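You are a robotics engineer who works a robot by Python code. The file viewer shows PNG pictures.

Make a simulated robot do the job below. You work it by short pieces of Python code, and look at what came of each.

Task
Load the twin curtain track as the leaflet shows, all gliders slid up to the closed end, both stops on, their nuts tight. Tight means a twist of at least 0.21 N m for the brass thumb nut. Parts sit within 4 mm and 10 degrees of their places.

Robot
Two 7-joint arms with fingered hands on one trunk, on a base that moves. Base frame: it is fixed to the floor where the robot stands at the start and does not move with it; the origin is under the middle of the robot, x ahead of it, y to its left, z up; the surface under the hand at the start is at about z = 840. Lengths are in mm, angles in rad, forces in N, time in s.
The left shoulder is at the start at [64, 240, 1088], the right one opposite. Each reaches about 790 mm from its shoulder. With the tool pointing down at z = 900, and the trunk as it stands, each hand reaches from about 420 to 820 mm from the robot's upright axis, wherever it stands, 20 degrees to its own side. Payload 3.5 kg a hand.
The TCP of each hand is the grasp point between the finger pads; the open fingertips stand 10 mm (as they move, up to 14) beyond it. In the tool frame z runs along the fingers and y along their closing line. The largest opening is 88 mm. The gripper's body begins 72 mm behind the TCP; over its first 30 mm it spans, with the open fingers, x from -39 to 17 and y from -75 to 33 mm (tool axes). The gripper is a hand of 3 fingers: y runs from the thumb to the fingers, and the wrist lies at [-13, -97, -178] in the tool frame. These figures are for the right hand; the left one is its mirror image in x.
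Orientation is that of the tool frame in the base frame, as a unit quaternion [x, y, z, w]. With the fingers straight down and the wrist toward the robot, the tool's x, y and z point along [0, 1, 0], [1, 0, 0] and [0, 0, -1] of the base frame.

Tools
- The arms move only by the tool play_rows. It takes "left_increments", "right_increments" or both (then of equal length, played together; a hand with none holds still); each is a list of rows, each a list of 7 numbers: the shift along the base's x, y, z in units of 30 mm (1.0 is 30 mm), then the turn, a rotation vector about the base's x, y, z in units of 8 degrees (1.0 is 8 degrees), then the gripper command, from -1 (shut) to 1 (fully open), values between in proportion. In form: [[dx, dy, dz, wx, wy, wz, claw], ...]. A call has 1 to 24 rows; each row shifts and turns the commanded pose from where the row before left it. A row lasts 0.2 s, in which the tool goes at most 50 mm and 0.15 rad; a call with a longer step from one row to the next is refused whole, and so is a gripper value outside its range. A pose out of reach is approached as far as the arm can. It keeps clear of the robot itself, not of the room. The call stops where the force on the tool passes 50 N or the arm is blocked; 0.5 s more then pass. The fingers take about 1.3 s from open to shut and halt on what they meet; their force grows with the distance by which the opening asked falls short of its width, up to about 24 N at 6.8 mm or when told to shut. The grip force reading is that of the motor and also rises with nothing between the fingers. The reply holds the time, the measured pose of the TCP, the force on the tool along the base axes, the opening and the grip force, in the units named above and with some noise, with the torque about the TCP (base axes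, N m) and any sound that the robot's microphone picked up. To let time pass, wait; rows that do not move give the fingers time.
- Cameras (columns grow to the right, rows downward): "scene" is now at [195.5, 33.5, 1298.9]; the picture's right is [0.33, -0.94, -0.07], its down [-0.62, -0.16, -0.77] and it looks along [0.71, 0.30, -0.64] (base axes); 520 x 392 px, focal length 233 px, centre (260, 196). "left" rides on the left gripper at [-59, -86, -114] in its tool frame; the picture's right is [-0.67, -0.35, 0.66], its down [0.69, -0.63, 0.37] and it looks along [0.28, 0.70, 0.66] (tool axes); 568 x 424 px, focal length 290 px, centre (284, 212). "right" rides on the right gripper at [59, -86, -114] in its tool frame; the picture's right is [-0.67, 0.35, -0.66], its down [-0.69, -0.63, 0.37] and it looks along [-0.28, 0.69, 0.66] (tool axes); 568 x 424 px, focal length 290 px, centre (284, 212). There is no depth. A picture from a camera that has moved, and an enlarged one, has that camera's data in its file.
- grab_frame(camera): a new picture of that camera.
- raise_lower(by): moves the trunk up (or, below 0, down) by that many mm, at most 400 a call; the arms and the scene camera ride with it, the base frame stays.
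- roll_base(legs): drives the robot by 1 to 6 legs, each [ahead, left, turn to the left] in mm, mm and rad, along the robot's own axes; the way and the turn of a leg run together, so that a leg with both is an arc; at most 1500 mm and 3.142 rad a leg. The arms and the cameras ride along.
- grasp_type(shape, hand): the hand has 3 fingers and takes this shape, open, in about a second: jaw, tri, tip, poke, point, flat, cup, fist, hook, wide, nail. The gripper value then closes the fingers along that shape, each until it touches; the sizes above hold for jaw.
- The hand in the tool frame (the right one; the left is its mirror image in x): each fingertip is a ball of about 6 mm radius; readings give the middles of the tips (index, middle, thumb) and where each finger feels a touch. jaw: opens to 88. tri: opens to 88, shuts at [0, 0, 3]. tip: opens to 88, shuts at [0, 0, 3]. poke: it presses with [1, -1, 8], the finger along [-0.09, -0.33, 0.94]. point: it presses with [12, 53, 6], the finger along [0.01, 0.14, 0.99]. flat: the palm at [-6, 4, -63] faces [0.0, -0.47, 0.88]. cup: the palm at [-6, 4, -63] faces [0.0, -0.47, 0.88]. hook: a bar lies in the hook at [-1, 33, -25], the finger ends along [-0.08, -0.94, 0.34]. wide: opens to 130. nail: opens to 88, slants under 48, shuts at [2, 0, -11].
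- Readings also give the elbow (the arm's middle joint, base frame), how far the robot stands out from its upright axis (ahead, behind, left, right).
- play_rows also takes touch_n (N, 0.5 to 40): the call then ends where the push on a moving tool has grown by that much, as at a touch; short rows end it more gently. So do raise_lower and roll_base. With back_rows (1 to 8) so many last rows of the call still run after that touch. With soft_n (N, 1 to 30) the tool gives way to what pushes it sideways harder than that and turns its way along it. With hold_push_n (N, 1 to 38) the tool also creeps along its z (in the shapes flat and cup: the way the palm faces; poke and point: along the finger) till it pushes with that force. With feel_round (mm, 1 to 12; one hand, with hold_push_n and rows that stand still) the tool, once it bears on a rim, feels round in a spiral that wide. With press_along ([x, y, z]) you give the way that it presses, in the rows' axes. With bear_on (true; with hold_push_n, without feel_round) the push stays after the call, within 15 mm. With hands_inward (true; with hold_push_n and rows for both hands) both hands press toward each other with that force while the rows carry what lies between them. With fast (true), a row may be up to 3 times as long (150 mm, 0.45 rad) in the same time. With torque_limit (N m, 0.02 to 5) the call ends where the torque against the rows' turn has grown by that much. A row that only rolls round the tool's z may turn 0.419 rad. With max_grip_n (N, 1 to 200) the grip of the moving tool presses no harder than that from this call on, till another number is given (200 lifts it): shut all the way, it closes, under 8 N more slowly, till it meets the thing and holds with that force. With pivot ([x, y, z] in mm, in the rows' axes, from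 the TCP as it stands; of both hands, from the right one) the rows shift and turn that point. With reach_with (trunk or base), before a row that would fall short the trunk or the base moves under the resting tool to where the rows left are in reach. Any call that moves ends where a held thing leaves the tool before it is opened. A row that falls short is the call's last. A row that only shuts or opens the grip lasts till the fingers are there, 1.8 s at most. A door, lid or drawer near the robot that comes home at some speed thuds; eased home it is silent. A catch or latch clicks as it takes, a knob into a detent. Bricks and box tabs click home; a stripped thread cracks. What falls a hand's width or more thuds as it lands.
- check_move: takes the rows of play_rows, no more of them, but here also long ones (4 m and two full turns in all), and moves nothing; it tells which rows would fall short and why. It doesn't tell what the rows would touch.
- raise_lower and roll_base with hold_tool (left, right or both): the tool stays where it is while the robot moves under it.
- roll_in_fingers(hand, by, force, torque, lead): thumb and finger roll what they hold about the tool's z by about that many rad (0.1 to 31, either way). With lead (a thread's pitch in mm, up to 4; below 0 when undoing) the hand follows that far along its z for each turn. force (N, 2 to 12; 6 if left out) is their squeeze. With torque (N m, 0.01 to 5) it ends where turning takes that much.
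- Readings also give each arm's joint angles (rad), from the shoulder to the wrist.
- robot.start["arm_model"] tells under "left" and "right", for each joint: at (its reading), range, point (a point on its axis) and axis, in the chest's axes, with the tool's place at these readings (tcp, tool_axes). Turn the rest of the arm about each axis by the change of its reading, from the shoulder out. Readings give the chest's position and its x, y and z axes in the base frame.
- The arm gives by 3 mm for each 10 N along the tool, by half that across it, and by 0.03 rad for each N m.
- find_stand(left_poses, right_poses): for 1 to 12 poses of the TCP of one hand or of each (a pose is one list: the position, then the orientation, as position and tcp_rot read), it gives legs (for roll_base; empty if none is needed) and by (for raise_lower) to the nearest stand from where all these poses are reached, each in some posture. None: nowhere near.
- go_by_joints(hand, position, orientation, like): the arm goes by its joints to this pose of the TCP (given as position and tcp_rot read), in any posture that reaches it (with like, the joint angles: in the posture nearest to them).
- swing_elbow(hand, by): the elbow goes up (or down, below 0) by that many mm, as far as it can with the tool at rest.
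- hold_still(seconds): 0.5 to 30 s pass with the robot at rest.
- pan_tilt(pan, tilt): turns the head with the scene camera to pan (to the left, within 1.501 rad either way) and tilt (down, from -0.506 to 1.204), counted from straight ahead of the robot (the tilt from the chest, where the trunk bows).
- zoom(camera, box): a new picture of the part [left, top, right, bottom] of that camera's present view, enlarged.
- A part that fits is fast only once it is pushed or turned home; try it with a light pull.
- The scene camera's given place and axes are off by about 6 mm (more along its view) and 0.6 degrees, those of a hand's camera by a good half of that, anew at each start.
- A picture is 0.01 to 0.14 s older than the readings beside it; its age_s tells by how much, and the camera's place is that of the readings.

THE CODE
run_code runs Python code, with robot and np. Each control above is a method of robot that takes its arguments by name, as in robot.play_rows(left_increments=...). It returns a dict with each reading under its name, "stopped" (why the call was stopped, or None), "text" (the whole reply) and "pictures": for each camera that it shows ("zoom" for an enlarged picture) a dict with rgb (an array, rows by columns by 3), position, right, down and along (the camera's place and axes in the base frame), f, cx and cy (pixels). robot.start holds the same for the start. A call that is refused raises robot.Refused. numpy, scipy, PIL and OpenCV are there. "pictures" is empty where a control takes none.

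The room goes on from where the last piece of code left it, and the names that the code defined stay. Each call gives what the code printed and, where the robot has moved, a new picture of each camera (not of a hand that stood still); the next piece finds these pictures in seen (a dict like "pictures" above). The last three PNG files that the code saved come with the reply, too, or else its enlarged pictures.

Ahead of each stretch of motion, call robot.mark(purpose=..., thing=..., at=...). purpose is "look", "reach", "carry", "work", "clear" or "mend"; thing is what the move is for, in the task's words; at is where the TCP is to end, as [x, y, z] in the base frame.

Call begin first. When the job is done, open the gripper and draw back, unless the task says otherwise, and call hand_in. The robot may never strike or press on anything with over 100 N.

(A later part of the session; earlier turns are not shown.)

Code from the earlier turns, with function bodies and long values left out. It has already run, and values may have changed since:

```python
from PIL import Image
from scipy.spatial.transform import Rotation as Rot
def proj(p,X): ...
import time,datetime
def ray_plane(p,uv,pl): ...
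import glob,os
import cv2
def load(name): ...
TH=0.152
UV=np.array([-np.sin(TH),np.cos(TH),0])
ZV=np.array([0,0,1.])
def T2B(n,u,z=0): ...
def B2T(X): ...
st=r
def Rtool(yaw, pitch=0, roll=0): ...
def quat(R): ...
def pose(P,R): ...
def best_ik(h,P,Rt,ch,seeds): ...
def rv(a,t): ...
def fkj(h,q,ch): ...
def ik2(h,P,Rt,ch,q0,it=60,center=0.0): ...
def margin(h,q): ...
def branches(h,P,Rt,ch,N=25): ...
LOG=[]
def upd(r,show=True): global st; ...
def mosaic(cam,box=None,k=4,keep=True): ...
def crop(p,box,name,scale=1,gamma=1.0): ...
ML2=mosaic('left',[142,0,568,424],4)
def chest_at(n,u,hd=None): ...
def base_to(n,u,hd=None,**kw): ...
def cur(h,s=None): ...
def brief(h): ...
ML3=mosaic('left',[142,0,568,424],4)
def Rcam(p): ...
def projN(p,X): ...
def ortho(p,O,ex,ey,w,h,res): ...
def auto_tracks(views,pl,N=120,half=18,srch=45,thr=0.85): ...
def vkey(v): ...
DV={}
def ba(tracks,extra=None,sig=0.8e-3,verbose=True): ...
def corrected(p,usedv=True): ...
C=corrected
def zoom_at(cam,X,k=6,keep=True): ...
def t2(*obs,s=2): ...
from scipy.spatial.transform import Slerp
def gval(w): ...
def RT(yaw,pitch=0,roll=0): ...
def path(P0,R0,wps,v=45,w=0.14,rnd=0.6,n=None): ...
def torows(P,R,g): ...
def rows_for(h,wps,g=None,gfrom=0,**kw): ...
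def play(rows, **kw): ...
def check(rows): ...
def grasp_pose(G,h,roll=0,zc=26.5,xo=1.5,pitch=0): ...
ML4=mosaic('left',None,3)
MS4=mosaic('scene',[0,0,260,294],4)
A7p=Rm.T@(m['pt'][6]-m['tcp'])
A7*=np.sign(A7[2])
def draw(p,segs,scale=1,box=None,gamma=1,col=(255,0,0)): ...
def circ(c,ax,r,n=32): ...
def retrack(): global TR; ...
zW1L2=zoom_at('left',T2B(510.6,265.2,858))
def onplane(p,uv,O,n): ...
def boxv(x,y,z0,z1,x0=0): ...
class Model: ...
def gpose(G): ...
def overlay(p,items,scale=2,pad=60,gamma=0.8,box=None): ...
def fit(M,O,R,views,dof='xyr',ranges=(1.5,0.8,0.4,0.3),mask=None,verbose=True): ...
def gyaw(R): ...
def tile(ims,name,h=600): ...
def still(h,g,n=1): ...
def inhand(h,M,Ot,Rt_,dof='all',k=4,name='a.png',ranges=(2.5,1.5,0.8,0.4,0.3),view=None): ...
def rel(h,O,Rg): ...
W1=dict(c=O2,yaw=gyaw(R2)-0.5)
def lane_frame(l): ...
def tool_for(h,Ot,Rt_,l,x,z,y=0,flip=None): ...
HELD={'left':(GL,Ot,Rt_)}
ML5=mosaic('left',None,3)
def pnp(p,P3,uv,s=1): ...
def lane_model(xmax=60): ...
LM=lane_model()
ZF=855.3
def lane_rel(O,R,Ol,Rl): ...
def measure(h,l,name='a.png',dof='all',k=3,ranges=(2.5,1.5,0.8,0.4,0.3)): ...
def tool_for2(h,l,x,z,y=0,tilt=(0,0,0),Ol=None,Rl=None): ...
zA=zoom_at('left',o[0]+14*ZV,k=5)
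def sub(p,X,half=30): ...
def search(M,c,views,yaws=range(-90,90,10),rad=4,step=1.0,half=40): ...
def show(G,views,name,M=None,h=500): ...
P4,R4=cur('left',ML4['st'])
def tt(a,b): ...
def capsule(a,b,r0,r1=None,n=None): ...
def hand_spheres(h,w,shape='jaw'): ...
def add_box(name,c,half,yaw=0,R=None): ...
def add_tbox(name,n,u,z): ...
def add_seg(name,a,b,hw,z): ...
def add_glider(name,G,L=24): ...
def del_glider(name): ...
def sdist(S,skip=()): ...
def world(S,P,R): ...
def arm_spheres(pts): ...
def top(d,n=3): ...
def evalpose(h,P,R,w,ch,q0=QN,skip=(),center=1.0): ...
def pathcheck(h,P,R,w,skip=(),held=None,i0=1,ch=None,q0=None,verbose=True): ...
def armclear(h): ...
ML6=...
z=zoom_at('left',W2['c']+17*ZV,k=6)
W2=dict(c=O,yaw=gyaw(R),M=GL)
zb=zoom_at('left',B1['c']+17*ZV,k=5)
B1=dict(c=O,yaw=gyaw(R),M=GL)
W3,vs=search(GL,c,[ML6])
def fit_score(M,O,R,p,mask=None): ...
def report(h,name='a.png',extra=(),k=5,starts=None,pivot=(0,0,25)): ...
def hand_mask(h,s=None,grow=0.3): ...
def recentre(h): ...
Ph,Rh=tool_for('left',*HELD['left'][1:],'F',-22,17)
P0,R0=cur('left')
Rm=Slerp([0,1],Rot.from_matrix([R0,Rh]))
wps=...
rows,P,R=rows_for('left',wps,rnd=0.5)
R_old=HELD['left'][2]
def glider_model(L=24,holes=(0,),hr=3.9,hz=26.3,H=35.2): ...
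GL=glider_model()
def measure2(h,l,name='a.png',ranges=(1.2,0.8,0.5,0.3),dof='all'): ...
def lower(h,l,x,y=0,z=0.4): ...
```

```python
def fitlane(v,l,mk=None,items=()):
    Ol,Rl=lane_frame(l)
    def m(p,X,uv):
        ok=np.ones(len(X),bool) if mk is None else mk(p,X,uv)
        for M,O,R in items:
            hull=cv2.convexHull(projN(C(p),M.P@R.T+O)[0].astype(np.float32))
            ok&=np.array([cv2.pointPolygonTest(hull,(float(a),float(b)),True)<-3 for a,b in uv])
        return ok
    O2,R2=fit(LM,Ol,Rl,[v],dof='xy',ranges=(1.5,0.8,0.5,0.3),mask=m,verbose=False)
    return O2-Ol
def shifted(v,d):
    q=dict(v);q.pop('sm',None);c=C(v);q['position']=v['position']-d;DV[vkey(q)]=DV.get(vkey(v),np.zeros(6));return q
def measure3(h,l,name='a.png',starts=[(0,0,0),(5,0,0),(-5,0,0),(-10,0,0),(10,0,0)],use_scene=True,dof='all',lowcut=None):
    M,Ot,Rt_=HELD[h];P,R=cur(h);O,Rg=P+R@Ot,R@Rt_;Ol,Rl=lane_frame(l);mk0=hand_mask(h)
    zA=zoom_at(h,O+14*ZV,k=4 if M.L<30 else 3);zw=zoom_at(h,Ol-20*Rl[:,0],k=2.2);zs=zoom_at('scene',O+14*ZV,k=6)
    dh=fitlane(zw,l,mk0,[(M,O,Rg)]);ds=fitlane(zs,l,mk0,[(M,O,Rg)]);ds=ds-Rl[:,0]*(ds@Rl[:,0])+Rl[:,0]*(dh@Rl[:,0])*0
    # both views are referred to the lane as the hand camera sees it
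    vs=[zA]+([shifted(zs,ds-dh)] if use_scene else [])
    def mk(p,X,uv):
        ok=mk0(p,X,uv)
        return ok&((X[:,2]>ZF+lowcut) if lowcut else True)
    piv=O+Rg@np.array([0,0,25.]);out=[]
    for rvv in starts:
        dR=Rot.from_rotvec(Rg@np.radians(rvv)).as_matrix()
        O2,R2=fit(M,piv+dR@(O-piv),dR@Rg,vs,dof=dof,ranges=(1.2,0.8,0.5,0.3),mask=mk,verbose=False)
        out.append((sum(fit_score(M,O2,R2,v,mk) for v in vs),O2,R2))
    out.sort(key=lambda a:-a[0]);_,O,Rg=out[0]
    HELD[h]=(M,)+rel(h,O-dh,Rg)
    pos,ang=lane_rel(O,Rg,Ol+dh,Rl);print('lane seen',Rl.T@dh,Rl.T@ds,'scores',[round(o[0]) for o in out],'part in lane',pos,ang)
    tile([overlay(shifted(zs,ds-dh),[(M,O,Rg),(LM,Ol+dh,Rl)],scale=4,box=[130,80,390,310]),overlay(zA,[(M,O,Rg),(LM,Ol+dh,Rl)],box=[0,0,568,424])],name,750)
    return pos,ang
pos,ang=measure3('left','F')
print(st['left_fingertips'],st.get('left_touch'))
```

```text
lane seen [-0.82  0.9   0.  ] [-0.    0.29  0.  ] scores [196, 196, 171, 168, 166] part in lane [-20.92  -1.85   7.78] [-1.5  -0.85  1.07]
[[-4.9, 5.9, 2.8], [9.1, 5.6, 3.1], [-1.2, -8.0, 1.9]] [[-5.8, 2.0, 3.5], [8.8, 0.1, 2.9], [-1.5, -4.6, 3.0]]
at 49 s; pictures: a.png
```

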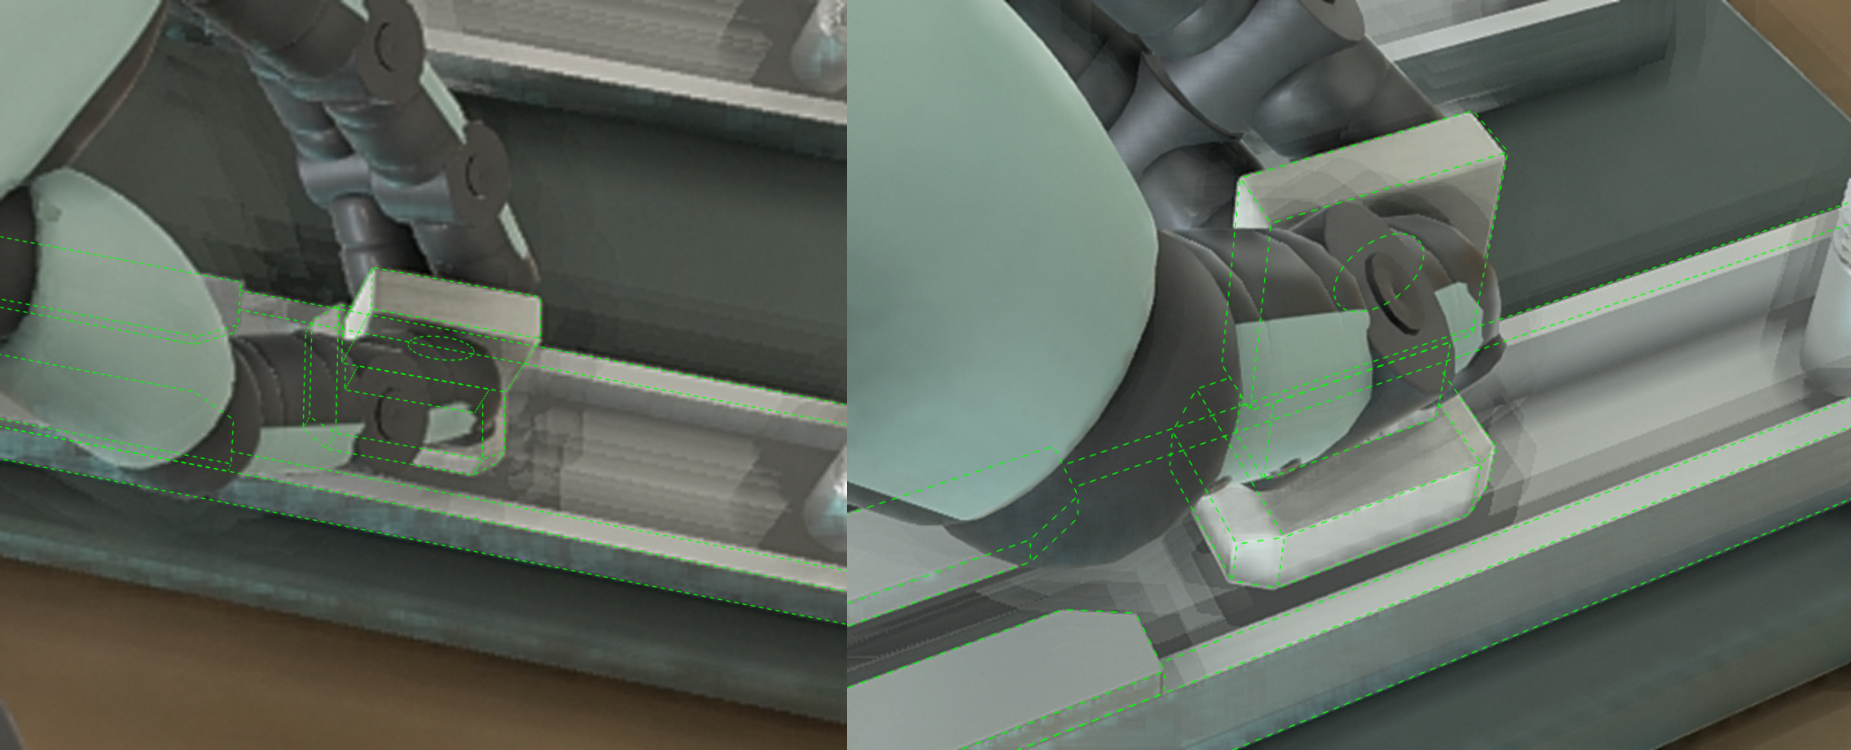

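```python
Pa,Ra=tool_for2('left','F',-20,8.8,y=0.2);Pd,Rd=tool_for2('left','F',-20,0.4,y=0.2)
rows,P,R=rows_for('left',[(Pa,Ra,2),(Pd,Rd,5)],w=0.04,rnd=0)
r=play({'left':rows},touch_n=3.5)
pos,ang=measure3('left','F',starts=[(0,0,0),(4,0,0),(-4,0,0)],lowcut=6)
```

```text
STOPPED: stopped in row 4 (left hand): the force on the tool changed by as much as was asked; the commanded pose now lies on the row's line, as far along as the tool got
left T [ 505.73 -126.84  890.2 ] yaw/pitch/roll [ -5.37  -5.51 -50.9 ] w 2.6 gf 3.6 F [-0.49  0.08  0.7 ] q [ 0.19  0.37 -0.94  1.95  0.21 -0.73  1.57] elb [260.93 272.23 972.4 ]
lane seen [-0.89 -0.57  0.  ] [0.   0.28 0.  ] scores [202, 170, 156] part in lane [-19.81  -2.27   7.26] [-5.69 -1.01 -4.2 ]
at 50 s; pictures: scene, a.png
```

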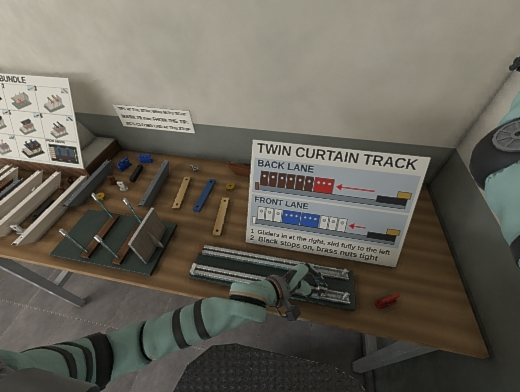

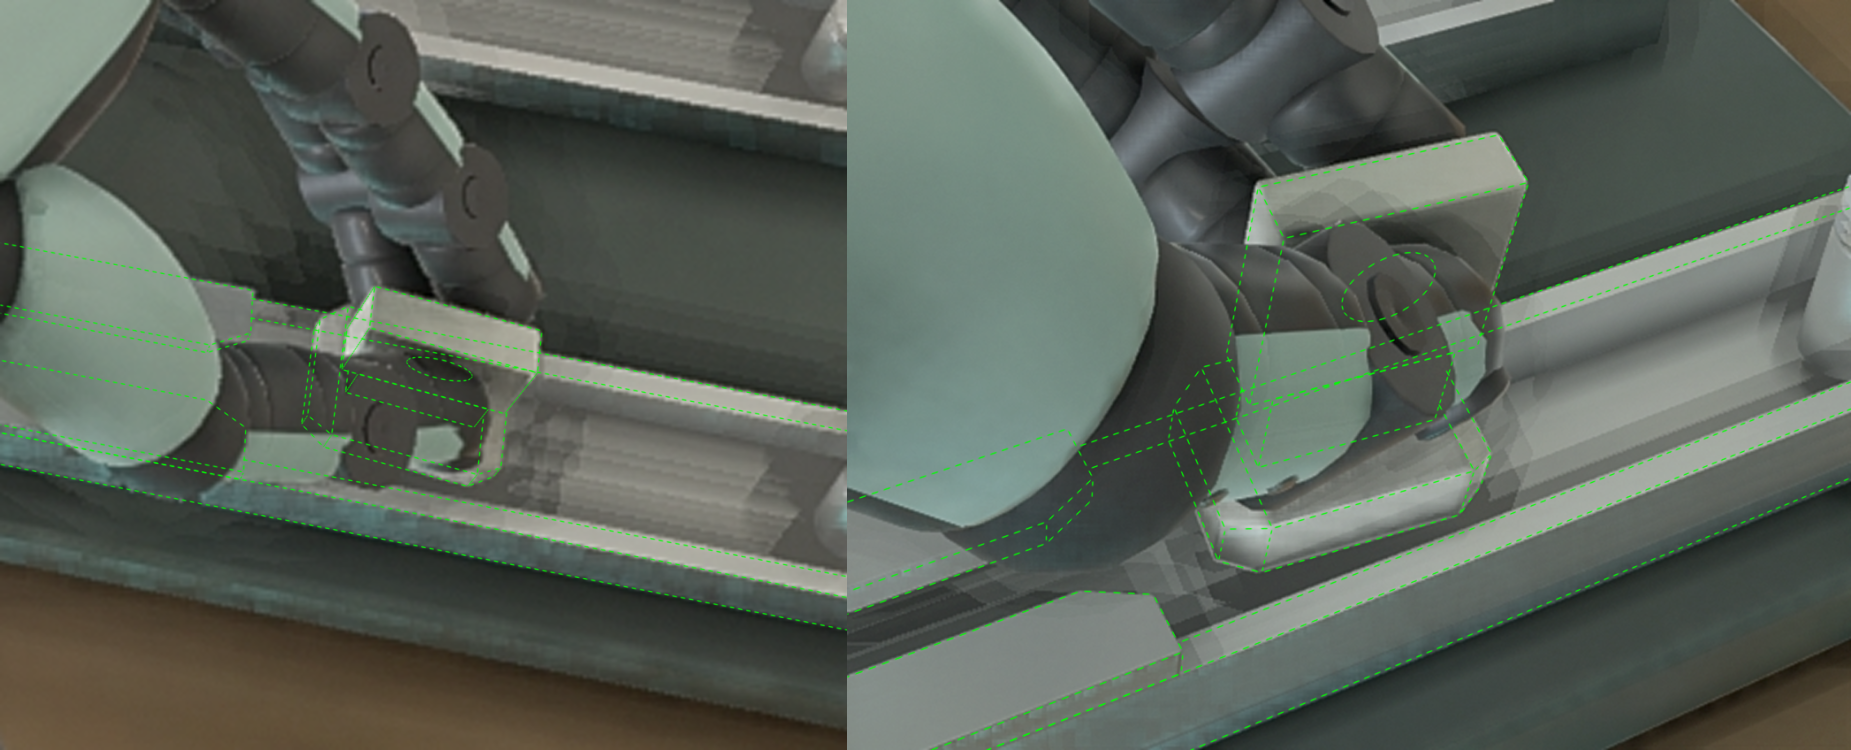

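```python
print(st['left_fingertips'],st.get('left_touch'))
np.set_printoptions(precision=2,suppress=True)
def mount(v):
    h=v['cam'];P,R=cur(h,v['st']);return R.T@(v['position']-P),np.degrees(Rot.from_matrix(R.T@Rcam(v)).as_rotvec())
for v in[ML2,ML3,ML4,ML5,ML6,zA,zW1L2,zb]: print(*mount(v))
g=robot.grab_frame(camera='left');print(g.keys());print(g['text'][:300])
for l in LOG[-12:]: print(l['time_s'],l['right_position'],l['right_tcp_rot'])
```

```text
[[-5.5, 4.8, 3.5], [9.1, 5.6, 2.7], [-0.2, -9.6, 1.9]] [[-5.4, 0.1, 3.2], [11.1, 1.8, 3.1], [-0.6, -5.8, 3.2]]
[ -59.58  -86.11 -112.41] [ -41.7   -46.73 -130.86]
[ -59.03  -86.73 -113.62] [ -41.58  -46.83 -130.81]
[ -60.16  -84.43 -113.27] [ -41.51  -46.87 -130.8 ]
[ -58.48  -85.71 -113.74] [ -41.59  -46.85 -130.6 ]
[ -60.37  -87.1  -115.5 ] [ -41.64  -46.97 -130.69]
[ -58.35  -86.39 -114.17] [ -41.67  -46.87 -130.75]
[ -60.16  -84.43 -113.27] [ -41.51  -46.87 -130.8 ]
[ -60.37  -87.1  -115.5 ] [ -41.64  -46.97 -130.69]
dict_keys(['stopped', 'text', 'taken', 'pictures'])
taken
27.9 [849.1, -288.5, 1279.4] [0.65, 0.76, 0.0, -0.002]
29.6 [849.1, -288.3, 1278.8] [0.65, 0.76, 0.0, -0.002]
30.9 [846.5, -287.5, 1280.6] [0.65, 0.76, 0.001, 0.001]
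32.8 [849.3, -287.2, 1279.5] [0.65, 0.76, 0.001, 0.0]
37.6 [849.4, -286.8, 1278.9] [0.65, 0.76, 0.001, 0.0]
39.4 [849.0, -287.2, 1279.2] [0.65, 0.76, 0.001, 0.0]
40.6 [849.0, -287.1, 1279.2] [0.65, 0.76, 0.001, 0.0]
42.3 [849.0, -287.2, 1279.2] [0.65, 0.76, 0.001, 0.0]
43.6 [849.4, -287.0, 1278.9] [0.65, 0.76, 0.001, 0.0]
47.4 [848.3, -286.8, 1278.9] [0.65, 0.76, 0.001, 0.0]
48.9 [848.7, -286.9, 1278.7] [0.65, 0.76, 0.001, 0.0]
50.2 [849.5, -287.7, 1279.0] [0.65, 0.76, 0.001, 0.0]
at 50 s; pictures: none, as the robot has not moved
```

```python
fs=sorted(glob.glob('pics/*_scene.json'))[-14:]
ref=None
for f in fs:
    p=load(f[5:-5]);g=cv2.cvtColor(p['rgb'],cv2.COLOR_RGB2GRAY).astype(np.float32)[140:235,255:430]
    if ref is None:ref=g;p0=p
    w=np.eye(2,3,dtype=np.float32);cc,w=cv2.findTransformECC(ref,g,w,cv2.MOTION_TRANSLATION)
    X=T2B(700,-100,990);print(f[5:8],p['position'],'pred',proj(p,X)-proj(p0,X),'seen',w[:,2])
for f in sorted(glob.glob('pics/*_right.json'))[-8:]:
    p=load(f[5:-5]);print(f[5:8],p['position'],np.degrees(Rot.from_matrix(Rcam(p)).as_rotvec()))
```

```text
192 [ 271.7    8.5 1458.5] pred [0. 0.] seen [0. 0.]
194 [ 271.7    8.5 1458.5] pred [0. 0.] seen [0. 0.]
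196 [ 271.7    8.5 1458.5] pred [0. 0.] seen [-0.  0.]
199 [ 275.5    8.1 1458.4] pred [-0.2   0.37] seen [-0.19  0.27]
212 [ 276.1    9.4 1459.5] pred [0.01 0.9 ] seen [0.07 0.86]
221 [ 276.2    9.3 1459.5] pred [-0.03  0.92] seen [0.1  0.87]
227 [ 276.2    9.3 1459.5] pred [-0.03  0.92] seen [0.1  0.87]
236 [ 275.1    8.5 1458.8] pred [-0.14  0.49] seen [-0.12  0.43]
238 [ 275.1    8.5 1458.8] pred [-0.14  0.49] seen [-0.13  0.4 ]
242 [ 275.6    8.4 1458.8] pred [-0.19  0.55] seen [-0.12  0.43]
244 [ 275.6    8.4 1458.8] pred [-0.19  0.55] seen [-0.12  0.43]
249 [ 275.6    8.4 1458.8] pred [-0.19  0.55] seen [-0.11  0.43]
256 [ 275.9    8.6 1458.7] pred [-0.13  0.55] seen [-0.1   0.47]
258 [ 275.9    8.6 1458.7] pred [-0.13  0.55] seen [-0.09  0.47]
196 [ 751.5 -242.2 1394.9] [-147.47   57.53  -70.91]
199 [ 754.2 -243.1 1393.4] [-147.45   57.55  -70.92]
212 [ 753.9 -242.7 1392.2] [-147.62   57.46  -70.81]
221 [ 753.9 -242.8 1392.2] [-147.62   57.46  -70.81]
227 [ 753.9 -242.8 1392.2] [-147.62   57.46  -70.81]
238 [ 753.4 -243.9 1392.3] [-147.51   57.57  -70.87]
244 [ 753.8 -244.1 1392.1] [-147.53   57.58  -70.85]
258 [ 754.9 -243.5 1392.8] [-147.56   57.7   -70.78]
at 50 s; pictures: none, as the robot has not moved
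```

```python
MOUNT={'left':(np.array([-59.2,-86.2,-113.8]),Rot.from_rotvec(np.radians([-41.61,-46.86,-130.75])).as_matrix())}
Rr=np.array([[-0.67,0.35,-0.66],[-0.69,-0.63,0.37],[-0.28,0.69,0.66]]).T
Mx=np.diag([-1,1,1.]);MOUNT['right']=(Mx@MOUNT['left'][0],Mx@MOUNT['left'][1]@Mx)
print(MOUNT['right'][1].T.round(2))
CURC={}
def settle(h):
    last=None
    for i in range(12):
        p=robot.grab_frame(camera=h)['pictures'][h]
        if last is not None and np.abs(p['position']-last).max()<0.11:break
        last=p['position'];time.sleep(0.25)
    t,Rm=MOUNT[h];R=Rcam(p)@Rm.T;CURC[h]=(len(LOG),p['position']-R@t,R);return i
def cur(h,s=None):
    if s is None or s is st:
        if h in CURC and CURC[h][0]==len(LOG): return CURC[h][1].copy(),CURC[h][2].copy()
        s=st
    return np.array(s[h+'_position'],float),Rot.from_quat(s[h+'_tcp_rot']).as_matrix()
_play=play
def play(rows,wait=True,**kw):
    r=_play(rows,**kw)
    if wait:
        for h in rows: settle(h)
    return r
for h in('left','right'):
    a=cur(h);settle(h);b=cur(h);print(h,b[0]-a[0],np.degrees(Rot.from_matrix(b[1]@a[1].T).as_rotvec()))
pos,ang=measure3('left','F',starts=[(0,0,0),(4,0,0),(-4,0,0)],lowcut=6)
```

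```text
[[-0.67  0.35 -0.66]
 [-0.69 -0.63  0.37]
 [-0.29  0.69  0.66]]
left [ 0.7  -0.18  0.21] [-0.06 -0.04  0.04]
right [-0.59 -0.91 -0.27] [ 0.03  0.18 -0.14]
lane seen [-0.93 -0.61  0.  ] [0.   0.28 0.  ] scores [200, 199, 198] part in lane [-19.68  -1.94   7.79] [-5.32 -1.01 -4.11]
at 50 s; pictures: a.png
```

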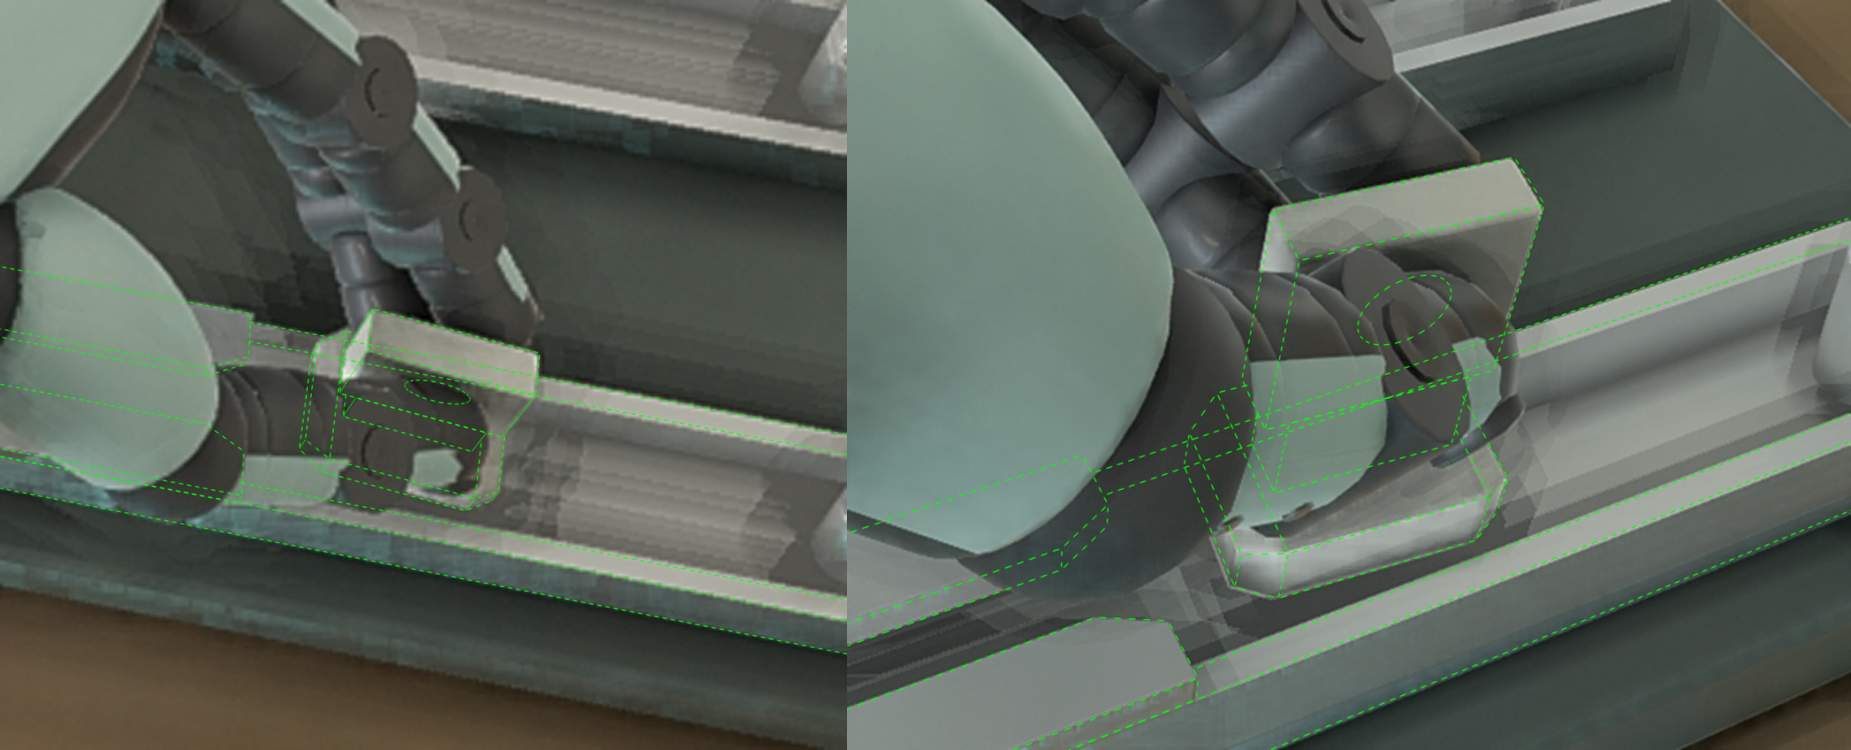

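```python
P0,R0=cur('left')
Pa,Ra=tool_for2('left','F',-20,11,y=0)
rows,P,R=rows_for('left',[(P0+3*ZV,R0,3),(Pa,Ra,4)],w=0.05,rnd=0)
robot.mark(purpose='mend',thing='white glider 2, caught on the channel wall',at=Pa.tolist())
r=play({'left':rows});print(st['left_fingertips'],st.get('left_touch'))
pos,ang=measure3('left','F')
```

```text
left T [ 505.38 -127.8   893.3 ] yaw/pitch/roll [ -1.42  -0.67 -52.26] w 3.7 gf 4.1 F [0.06 0.4  1.1 ] q [ 0.15  0.33 -0.91  1.97  0.25 -0.84  1.63] elb [253.01 259.48 964.6 ]
[[-5.5, 4.8, 3.5], [10.8, 5.2, 2.9], [-0.2, -9.6, 1.9]] [[-4.9, 1.0, 2.8], [10.3, -0.3, 2.9], [0.1, -5.1, 2.1]]
lane seen [-1.08 -0.33  0.  ] [0.   0.23 0.  ] scores [173, 170, 156, 137, 91] part in lane [-20.12   0.67   9.5 ] [ 1.13 -0.23 -0.23]
at 51 s; pictures: scene, left, a.png
```

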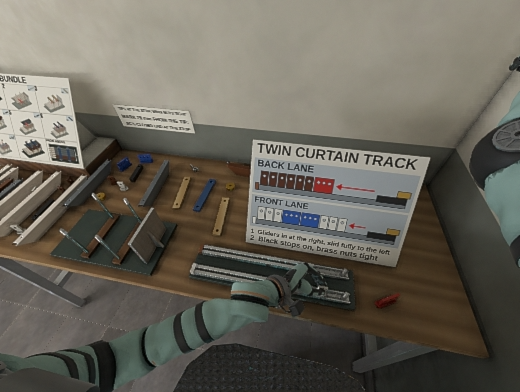

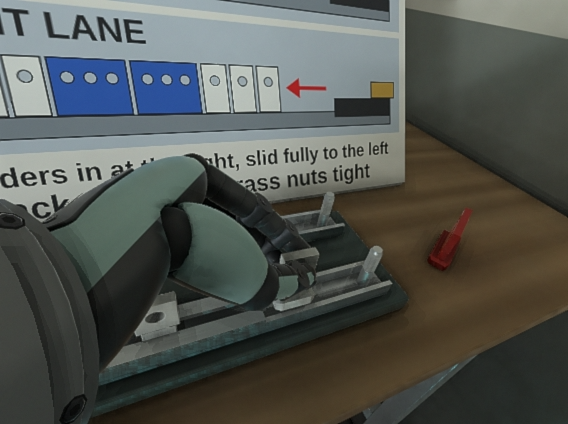

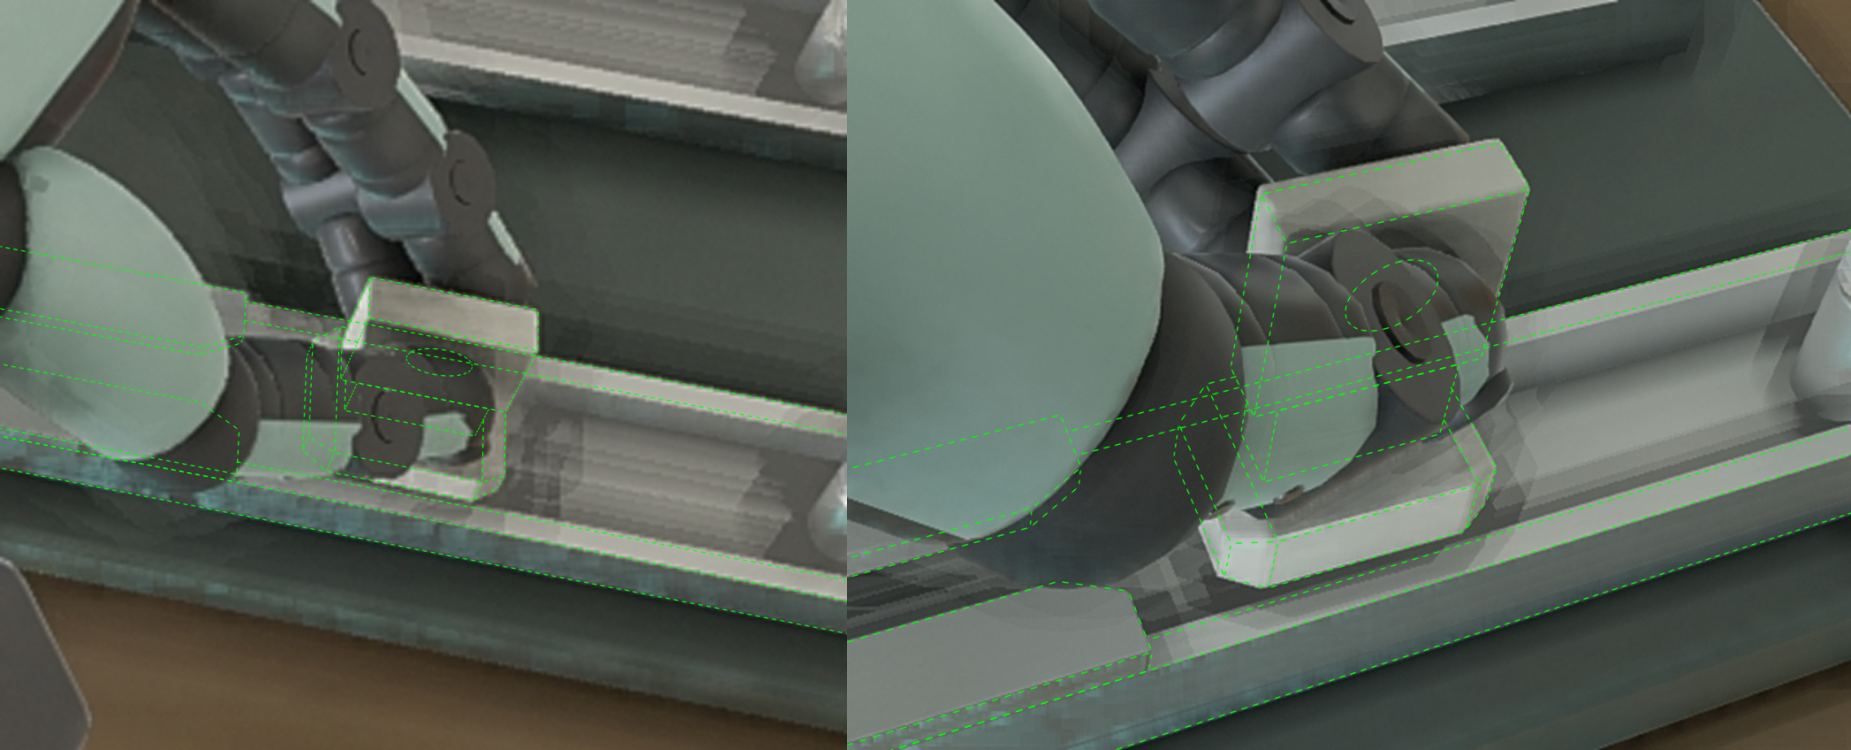

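```python
P0,R0=cur('left');Ol,Rl=lane_frame('F')
rows,P,R=rows_for('left',[(P0+Rl@np.array([0,-0.8,-0.3]),R0,1),(P0+Rl@np.array([0,-0.8,-9.6]),R0,5)],rnd=0)
robot.mark(purpose='carry',thing='white glider 2 into the front lane',at=P[-1].tolist())
r=play({'left':rows},touch_n=3.5)
pos,ang=measure3('left','F',starts=[(0,0,0),(4,0,0),(-4,0,0)],lowcut=6)
```

```text
left T [ 507.21 -125.75  882.  ] yaw/pitch/roll [ -1.35  -0.65 -52.08] w 3.9 gf 3.9 F [-0.24 -0.27  0.4 ] q [ 0.15  0.33 -0.91  1.93  0.23 -0.79  1.62] elb [250.4  262.92 969.6 ]
lane seen [0.1  0.53 0.  ] [-0.   0.3  0. ] scores [135, 134, 132] part in lane [-19.65  -2.48  -0.16] [-2.67  0.5  -0.07]
at 53 s; pictures: scene, left, a.png
```

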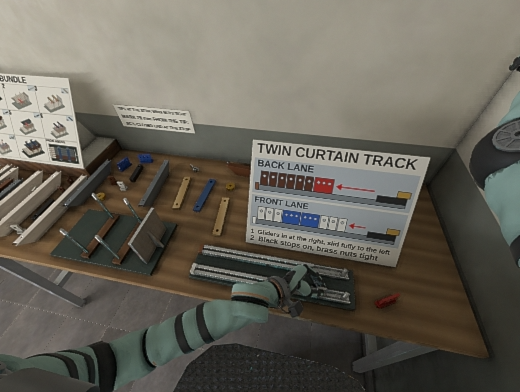

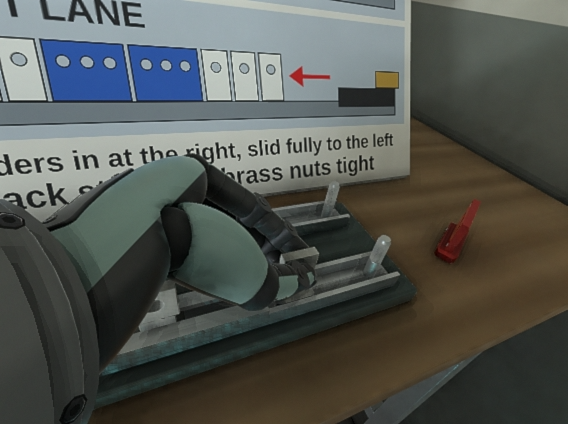

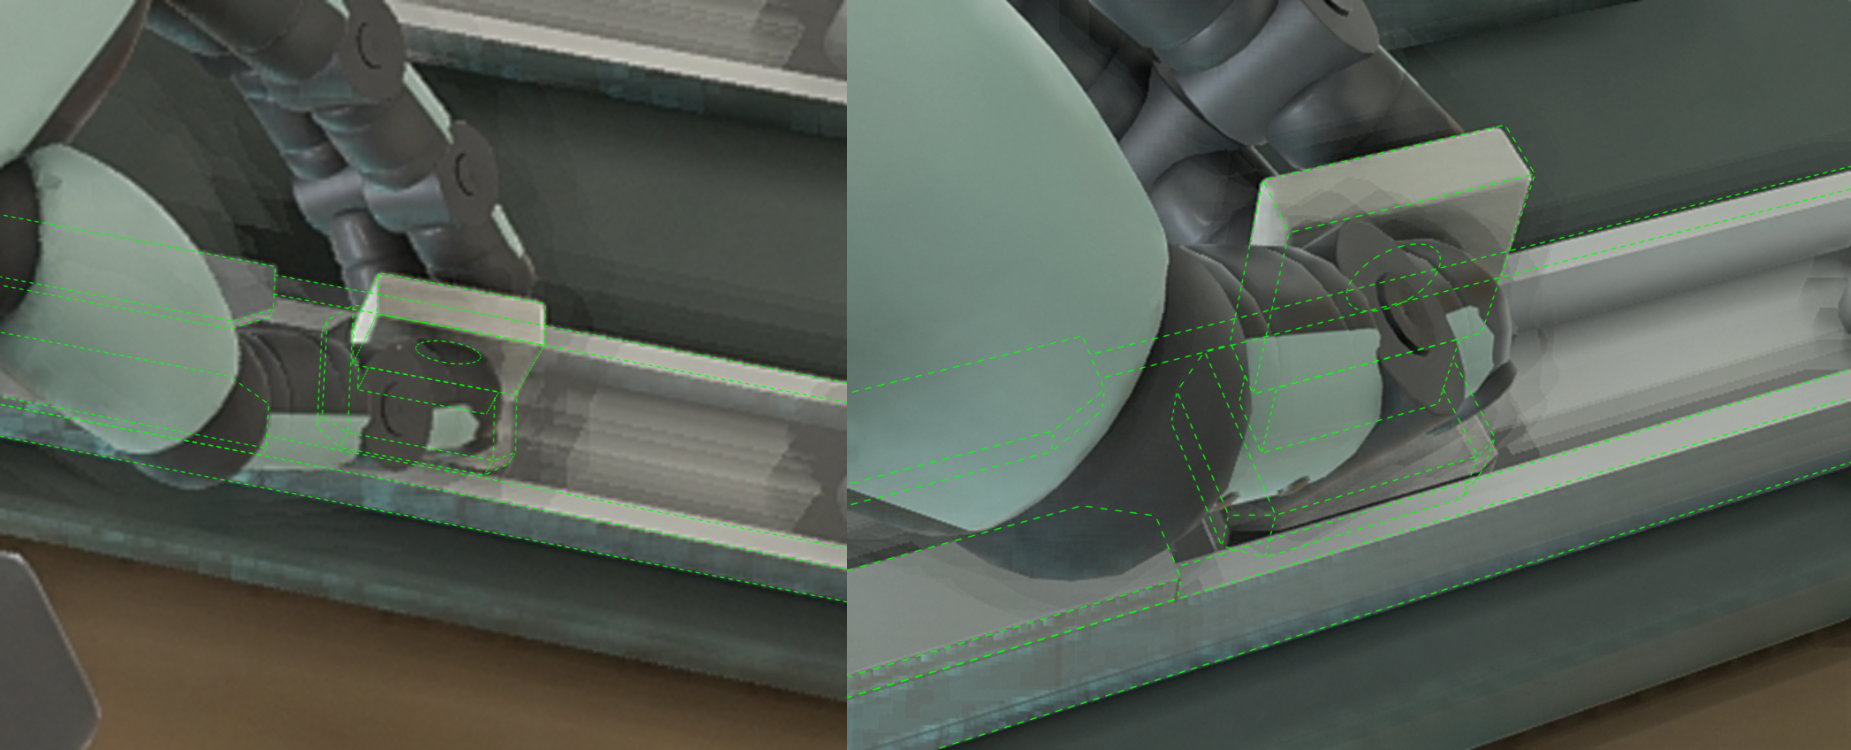

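```python
def slide(h,l,dx,dy=0,dz=0,touch=5,v=12):
    P0,R0=cur(h);Ol,Rl=lane_frame(l)
    P1=P0+Rl@np.array([4,dy,dz]);P2=P0+Rl@np.array([dx,dy,dz])
    rows,P,R=rows_for(h,[(P1,R0,6),(P2,R0,v)],rnd=0)
    return play({h:rows},touch_n=touch)
robot.mark(purpose='work',thing='white glider 2, slide into the front lane',at=(cur('left')[0]+42*UV).tolist())
r=slide('left','F',42,dy=0.6,dz=0.2);print(st['left_fingertips'],st.get('left_touch'))
P,R=cur('left')
zs=zoom_at('scene',P+R@np.array([0,10,-30]),k=6);zl=zoom_at('left',P+R@np.array([0,20,-25]),k=3)
Image.fromarray(draw(C(zs),[circ(s[:3],s[:3]-zs['position'],s[3]) for s in world(hand_spheres('left',2),P,R)[:40]],3,gamma=0.6)).save('a.png')
Image.fromarray(draw(C(zl),[circ(s[:3],s[:3]-zl['position'],s[3]) for s in world(hand_spheres('left',2),P,R)[:40]],2,gamma=0.6)).save('b.png')
```

```text
left T [506.13 -83.9  882.6 ] yaw/pitch/roll [ -1.5   -0.72 -52.09] w 3.5 gf 4.3 F [ 0.68 -0.2   0.3 ] q [ 0.13  0.45 -0.88  2.    0.29 -0.74  1.59] elb [243.47 304.85 977.1 ]
[[-4.1, 6.2, 2.8], [10.8, 5.2, 2.9], [-0.2, -9.6, 1.9]] [[-4.9, 1.1, 3.3], [9.0, 0.4, 3.1], [-0.8, -5.0, 2.7]]
at 55 s; pictures: scene, left, a.png, b.png
```

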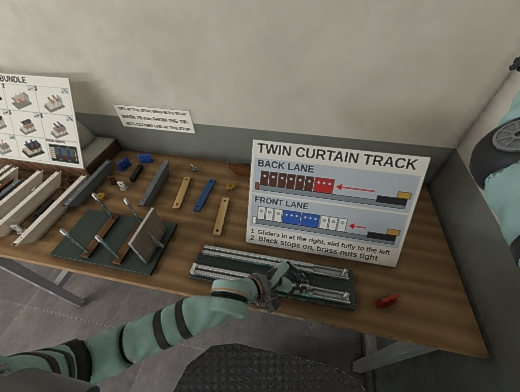

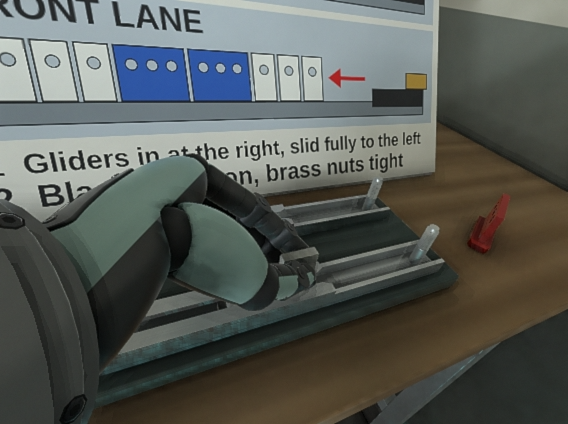

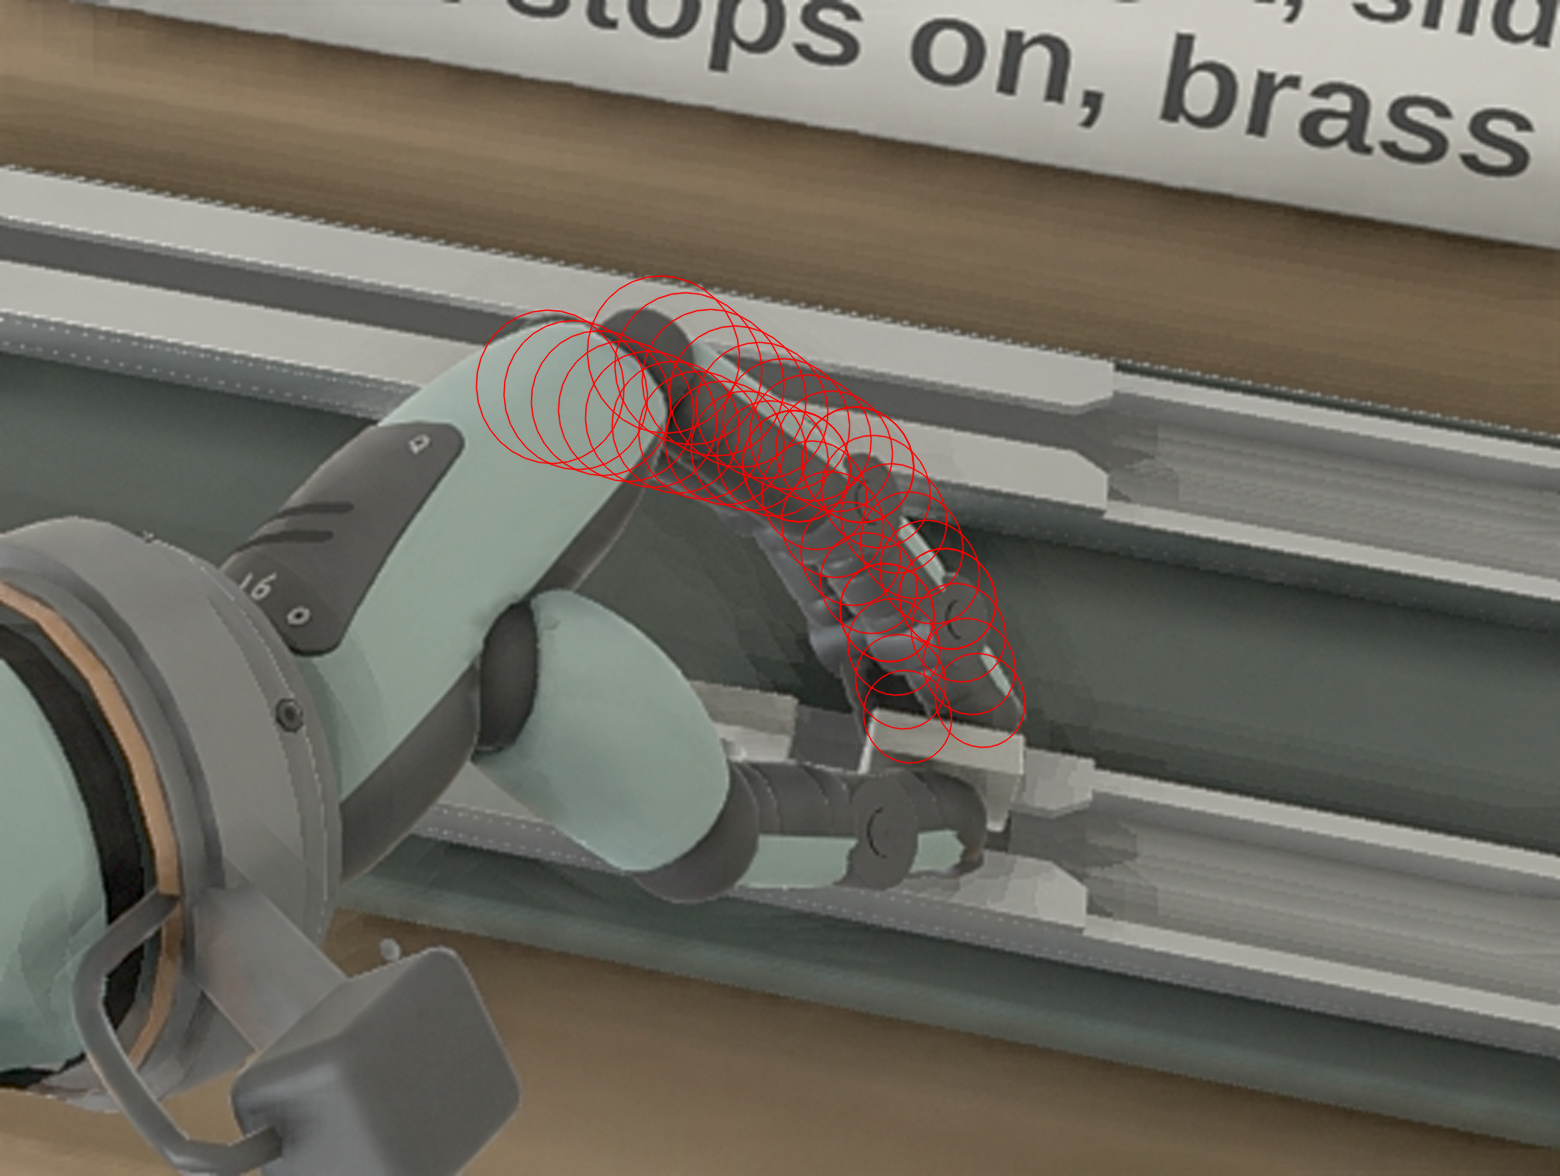

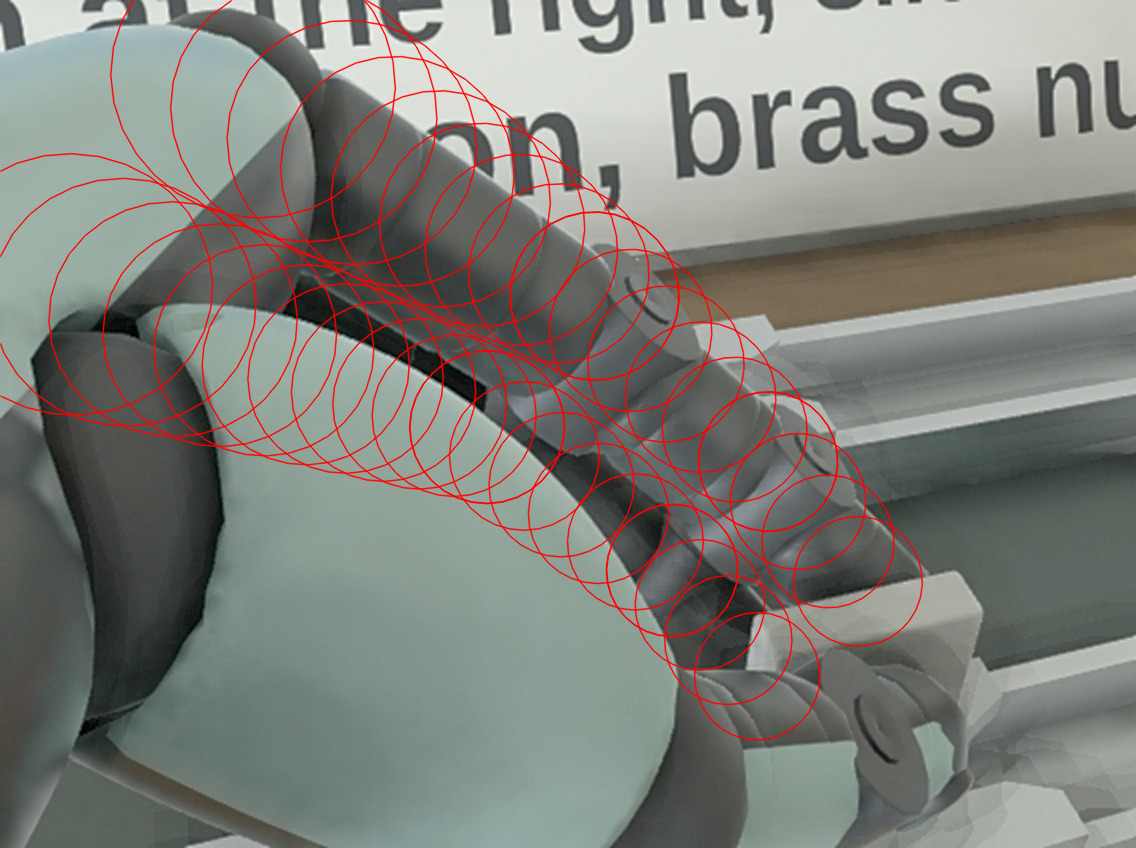

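```python
for nm,uv,x in[('midDIP',(848,650),10),('midPIP',(778,535),10.5),('idxDIP',(935,628),-6),('idxPIP',(845,505),-8)]:
    print(nm,R.T@(ray_plane(C(zs),(uv[0]/3,uv[1]/3),(R[:,0],P+x*R[:,0]))-P))
for nm,uv,x in[('midDIP',(1120/2+150,690/2+600),10),('midPIP',(1128/2+150,650/2+600),10.5)]:
    print(nm,R4.T@(ray_plane(C(MS4),uv,(R4[:,0],P4+x*R4[:,0]))-P4))
```

```text
midDIP [10.   12.21 -8.2 ]
midPIP [ 10.5   22.69 -22.84]
idxDIP [-6.   12.86 -7.35]
idxPIP [ -8.    21.26 -27.49]
midDIP [10.   33.64 -6.65]
midPIP [ 10.5   42.13 -27.91]
at 55 s; pictures: none, as the robot has not moved
```

```python
def hand_spheres(h,w,shape='jaw'):
    d=w/2+6.2-19.7;a=19.7+d;e=min(d,3)+0.5*max(d-3,0)
    ch=[[(-5,a,3,5.8),(-6.5,28.4+1.1*e+(d-e),-7,6),(-8.5,34.6+.95*e,-27,6.5),(-12,25,-65,8.5)],
        [(9,a,3,5.8),(10,31+1.25*e+(d-e),-7,6),(10.5,40+1.08*e,-25,6.5),(10,25,-66,8.5)],
        [(0,-a,3.3,6.5),(-2,-27-.9*d,-13,8),(-3,-31-.6*d,-34,9.5),(-8,-26-.3*d,-58,16),(-11,-24,-78,13)]]
    S=[]
    for c in ch:
        for p,q in zip(c[:-1],c[1:]): S.append(capsule(p[:3],q[:3],p[3],q[3]))
    S.append(capsule((-9,18,-70),(3,-35,-98),13));S.append(capsule((10,18,-70),(20,-35,-98),13))
    for s in(0,12,24):
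        c=A7p+s*A7;q=circ(c,A7,24,10)[:-1];S.append(np.c_[q,np.full(len(q),9.5)])
    S.append(capsule(A7p-12*A7,(12.7,-97,-178),34,43))
    cam=np.array([-59,-86,-114.]);al=np.array([.28,.70,.66]);S.append(capsule(cam-6*al,cam-22*al,16));S.append(capsule(cam-15*al,A7p+12*A7,7))
    S=np.vstack(S)
    if h=='right':S[:,0]*=-1
    return S
def gp(G,h,roll=0,dyaw=0,tilt=0,zc=25.3,xo=2,yo=0,along=0):
    # tilt: about the tab's long axis, negative lowers the wrist on the thumb side
    R=RT(G['yaw']+dyaw,tilt,roll);sx=1 if h=='left' else -1
    R0=RT(G['yaw'])
    return G['c']+zc*ZV+along*R0[:,0]-R@np.array([sx*xo,-0.8+yo,3]),R
def scan(h,G,name,w=15,rolls=range(-60,61,10),dyaws=(-10,0,10),tilts=(-10,-5,0),flip=False,zc=25.5,top_n=8,skip=()):
    S=hand_spheres(h,w);out=[]
    G=dict(G);G['yaw']+=180*flip
    for ro in rolls:
        for dy in dyaws:
            for ti in tilts:
                P,R=gp(G,h,ro,dy,ti,zc=zc);d=sdist(world(S,P,R),(name,name+'_foot')+tuple(skip))
                out.append((min(d.values())-0.08*abs(dy)-0.08*abs(ti+3),ro,dy,ti,top(d,3)))
    out.sort(key=lambda a:-a[0])
    for o in out[:top_n]:print('  roll',o[1],'dyaw',o[2],'tilt',o[3],o[4])
    return out
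print('B1');o=scan('left',B1,'B1',rolls=range(-60,-9,5),dyaws=(0,5,10,15),tilts=(-15,-10,-5,0))
print([x[1:] for x in o if x[2]==0 and x[3]==-5][:4])
print('W3');o=scan('left',W3,'W3',rolls=range(-65,-9,5),dyaws=(0,5,10,15,20),tilts=(-15,-10,-5,0),skip=('B1','B1_foot'))
print([x[1:] for x in o if x[2]==0 and x[3]==-5][:4])
```

```text
B1
  roll -45 dyaw 15 tilt -15 brownsect:5 leaflet:6 table:17
  roll -30 dyaw 0 tilt -15 brownsect:3 leaflet:4 table:16
  roll -35 dyaw 5 tilt -15 brownsect:4 leaflet:5 table:17
  roll -40 dyaw 10 tilt -15 brownsect:4 leaflet:5 table:17
  roll -50 dyaw 15 tilt -15 brownsect:4 table:17 leaflet:17
  roll -25 dyaw 15 tilt -5 leaflet:3 brownsect:3 table:18
  roll -20 dyaw 10 tilt -5 brownsect:3 leaflet:3 table:18
  roll -35 dyaw 0 tilt -15 brownsect:3 leaflet:16 table:17
[(-15, 0, -5, 'leaflet:1 brownsect:1 table:18'), (-20, 0, -5, 'brownsect:1 leaflet:3 table:18'), (-10, 0, -5, 'leaflet:1 brownsect:2 table:18'), (-25, 0, -5, 'brownsect:-0 leaflet:5 table:18')]
W3
  roll -30 dyaw 0 tilt -15 brownsect:1 leaflet:2 table:16
  roll -35 dyaw 5 tilt -15 brownsect:1 leaflet:2 table:17
  roll -25 dyaw 0 tilt -10 brownsect:-0 leaflet:1 table:17
  roll -40 dyaw 10 tilt -15 brownsect:1 leaflet:2 table:17
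  roll -35 dyaw 0 tilt -15 brownsect:-0 leaflet:7 table:17
  roll -45 dyaw 15 tilt -15 brownsect:1 leaflet:2 table:17
  roll -30 dyaw 5 tilt -10 brownsect:-0 leaflet:2 table:17
  roll -50 dyaw 20 tilt -15 leaflet:1 brownsect:1 table:17
[(-20, 0, -5, 'brownsect:-2 leaflet:2 table:18'), (-25, 0, -5, 'brownsect:-2 leaflet:5 table:18'), (-30, 0, -5, 'brownsect:-4 leaflet:9 table:17'), (-35, 0, -5, 'brownsect:-5 leaflet:14 table:17')]
at 55 s; pictures: none, as the robot has not moved
```

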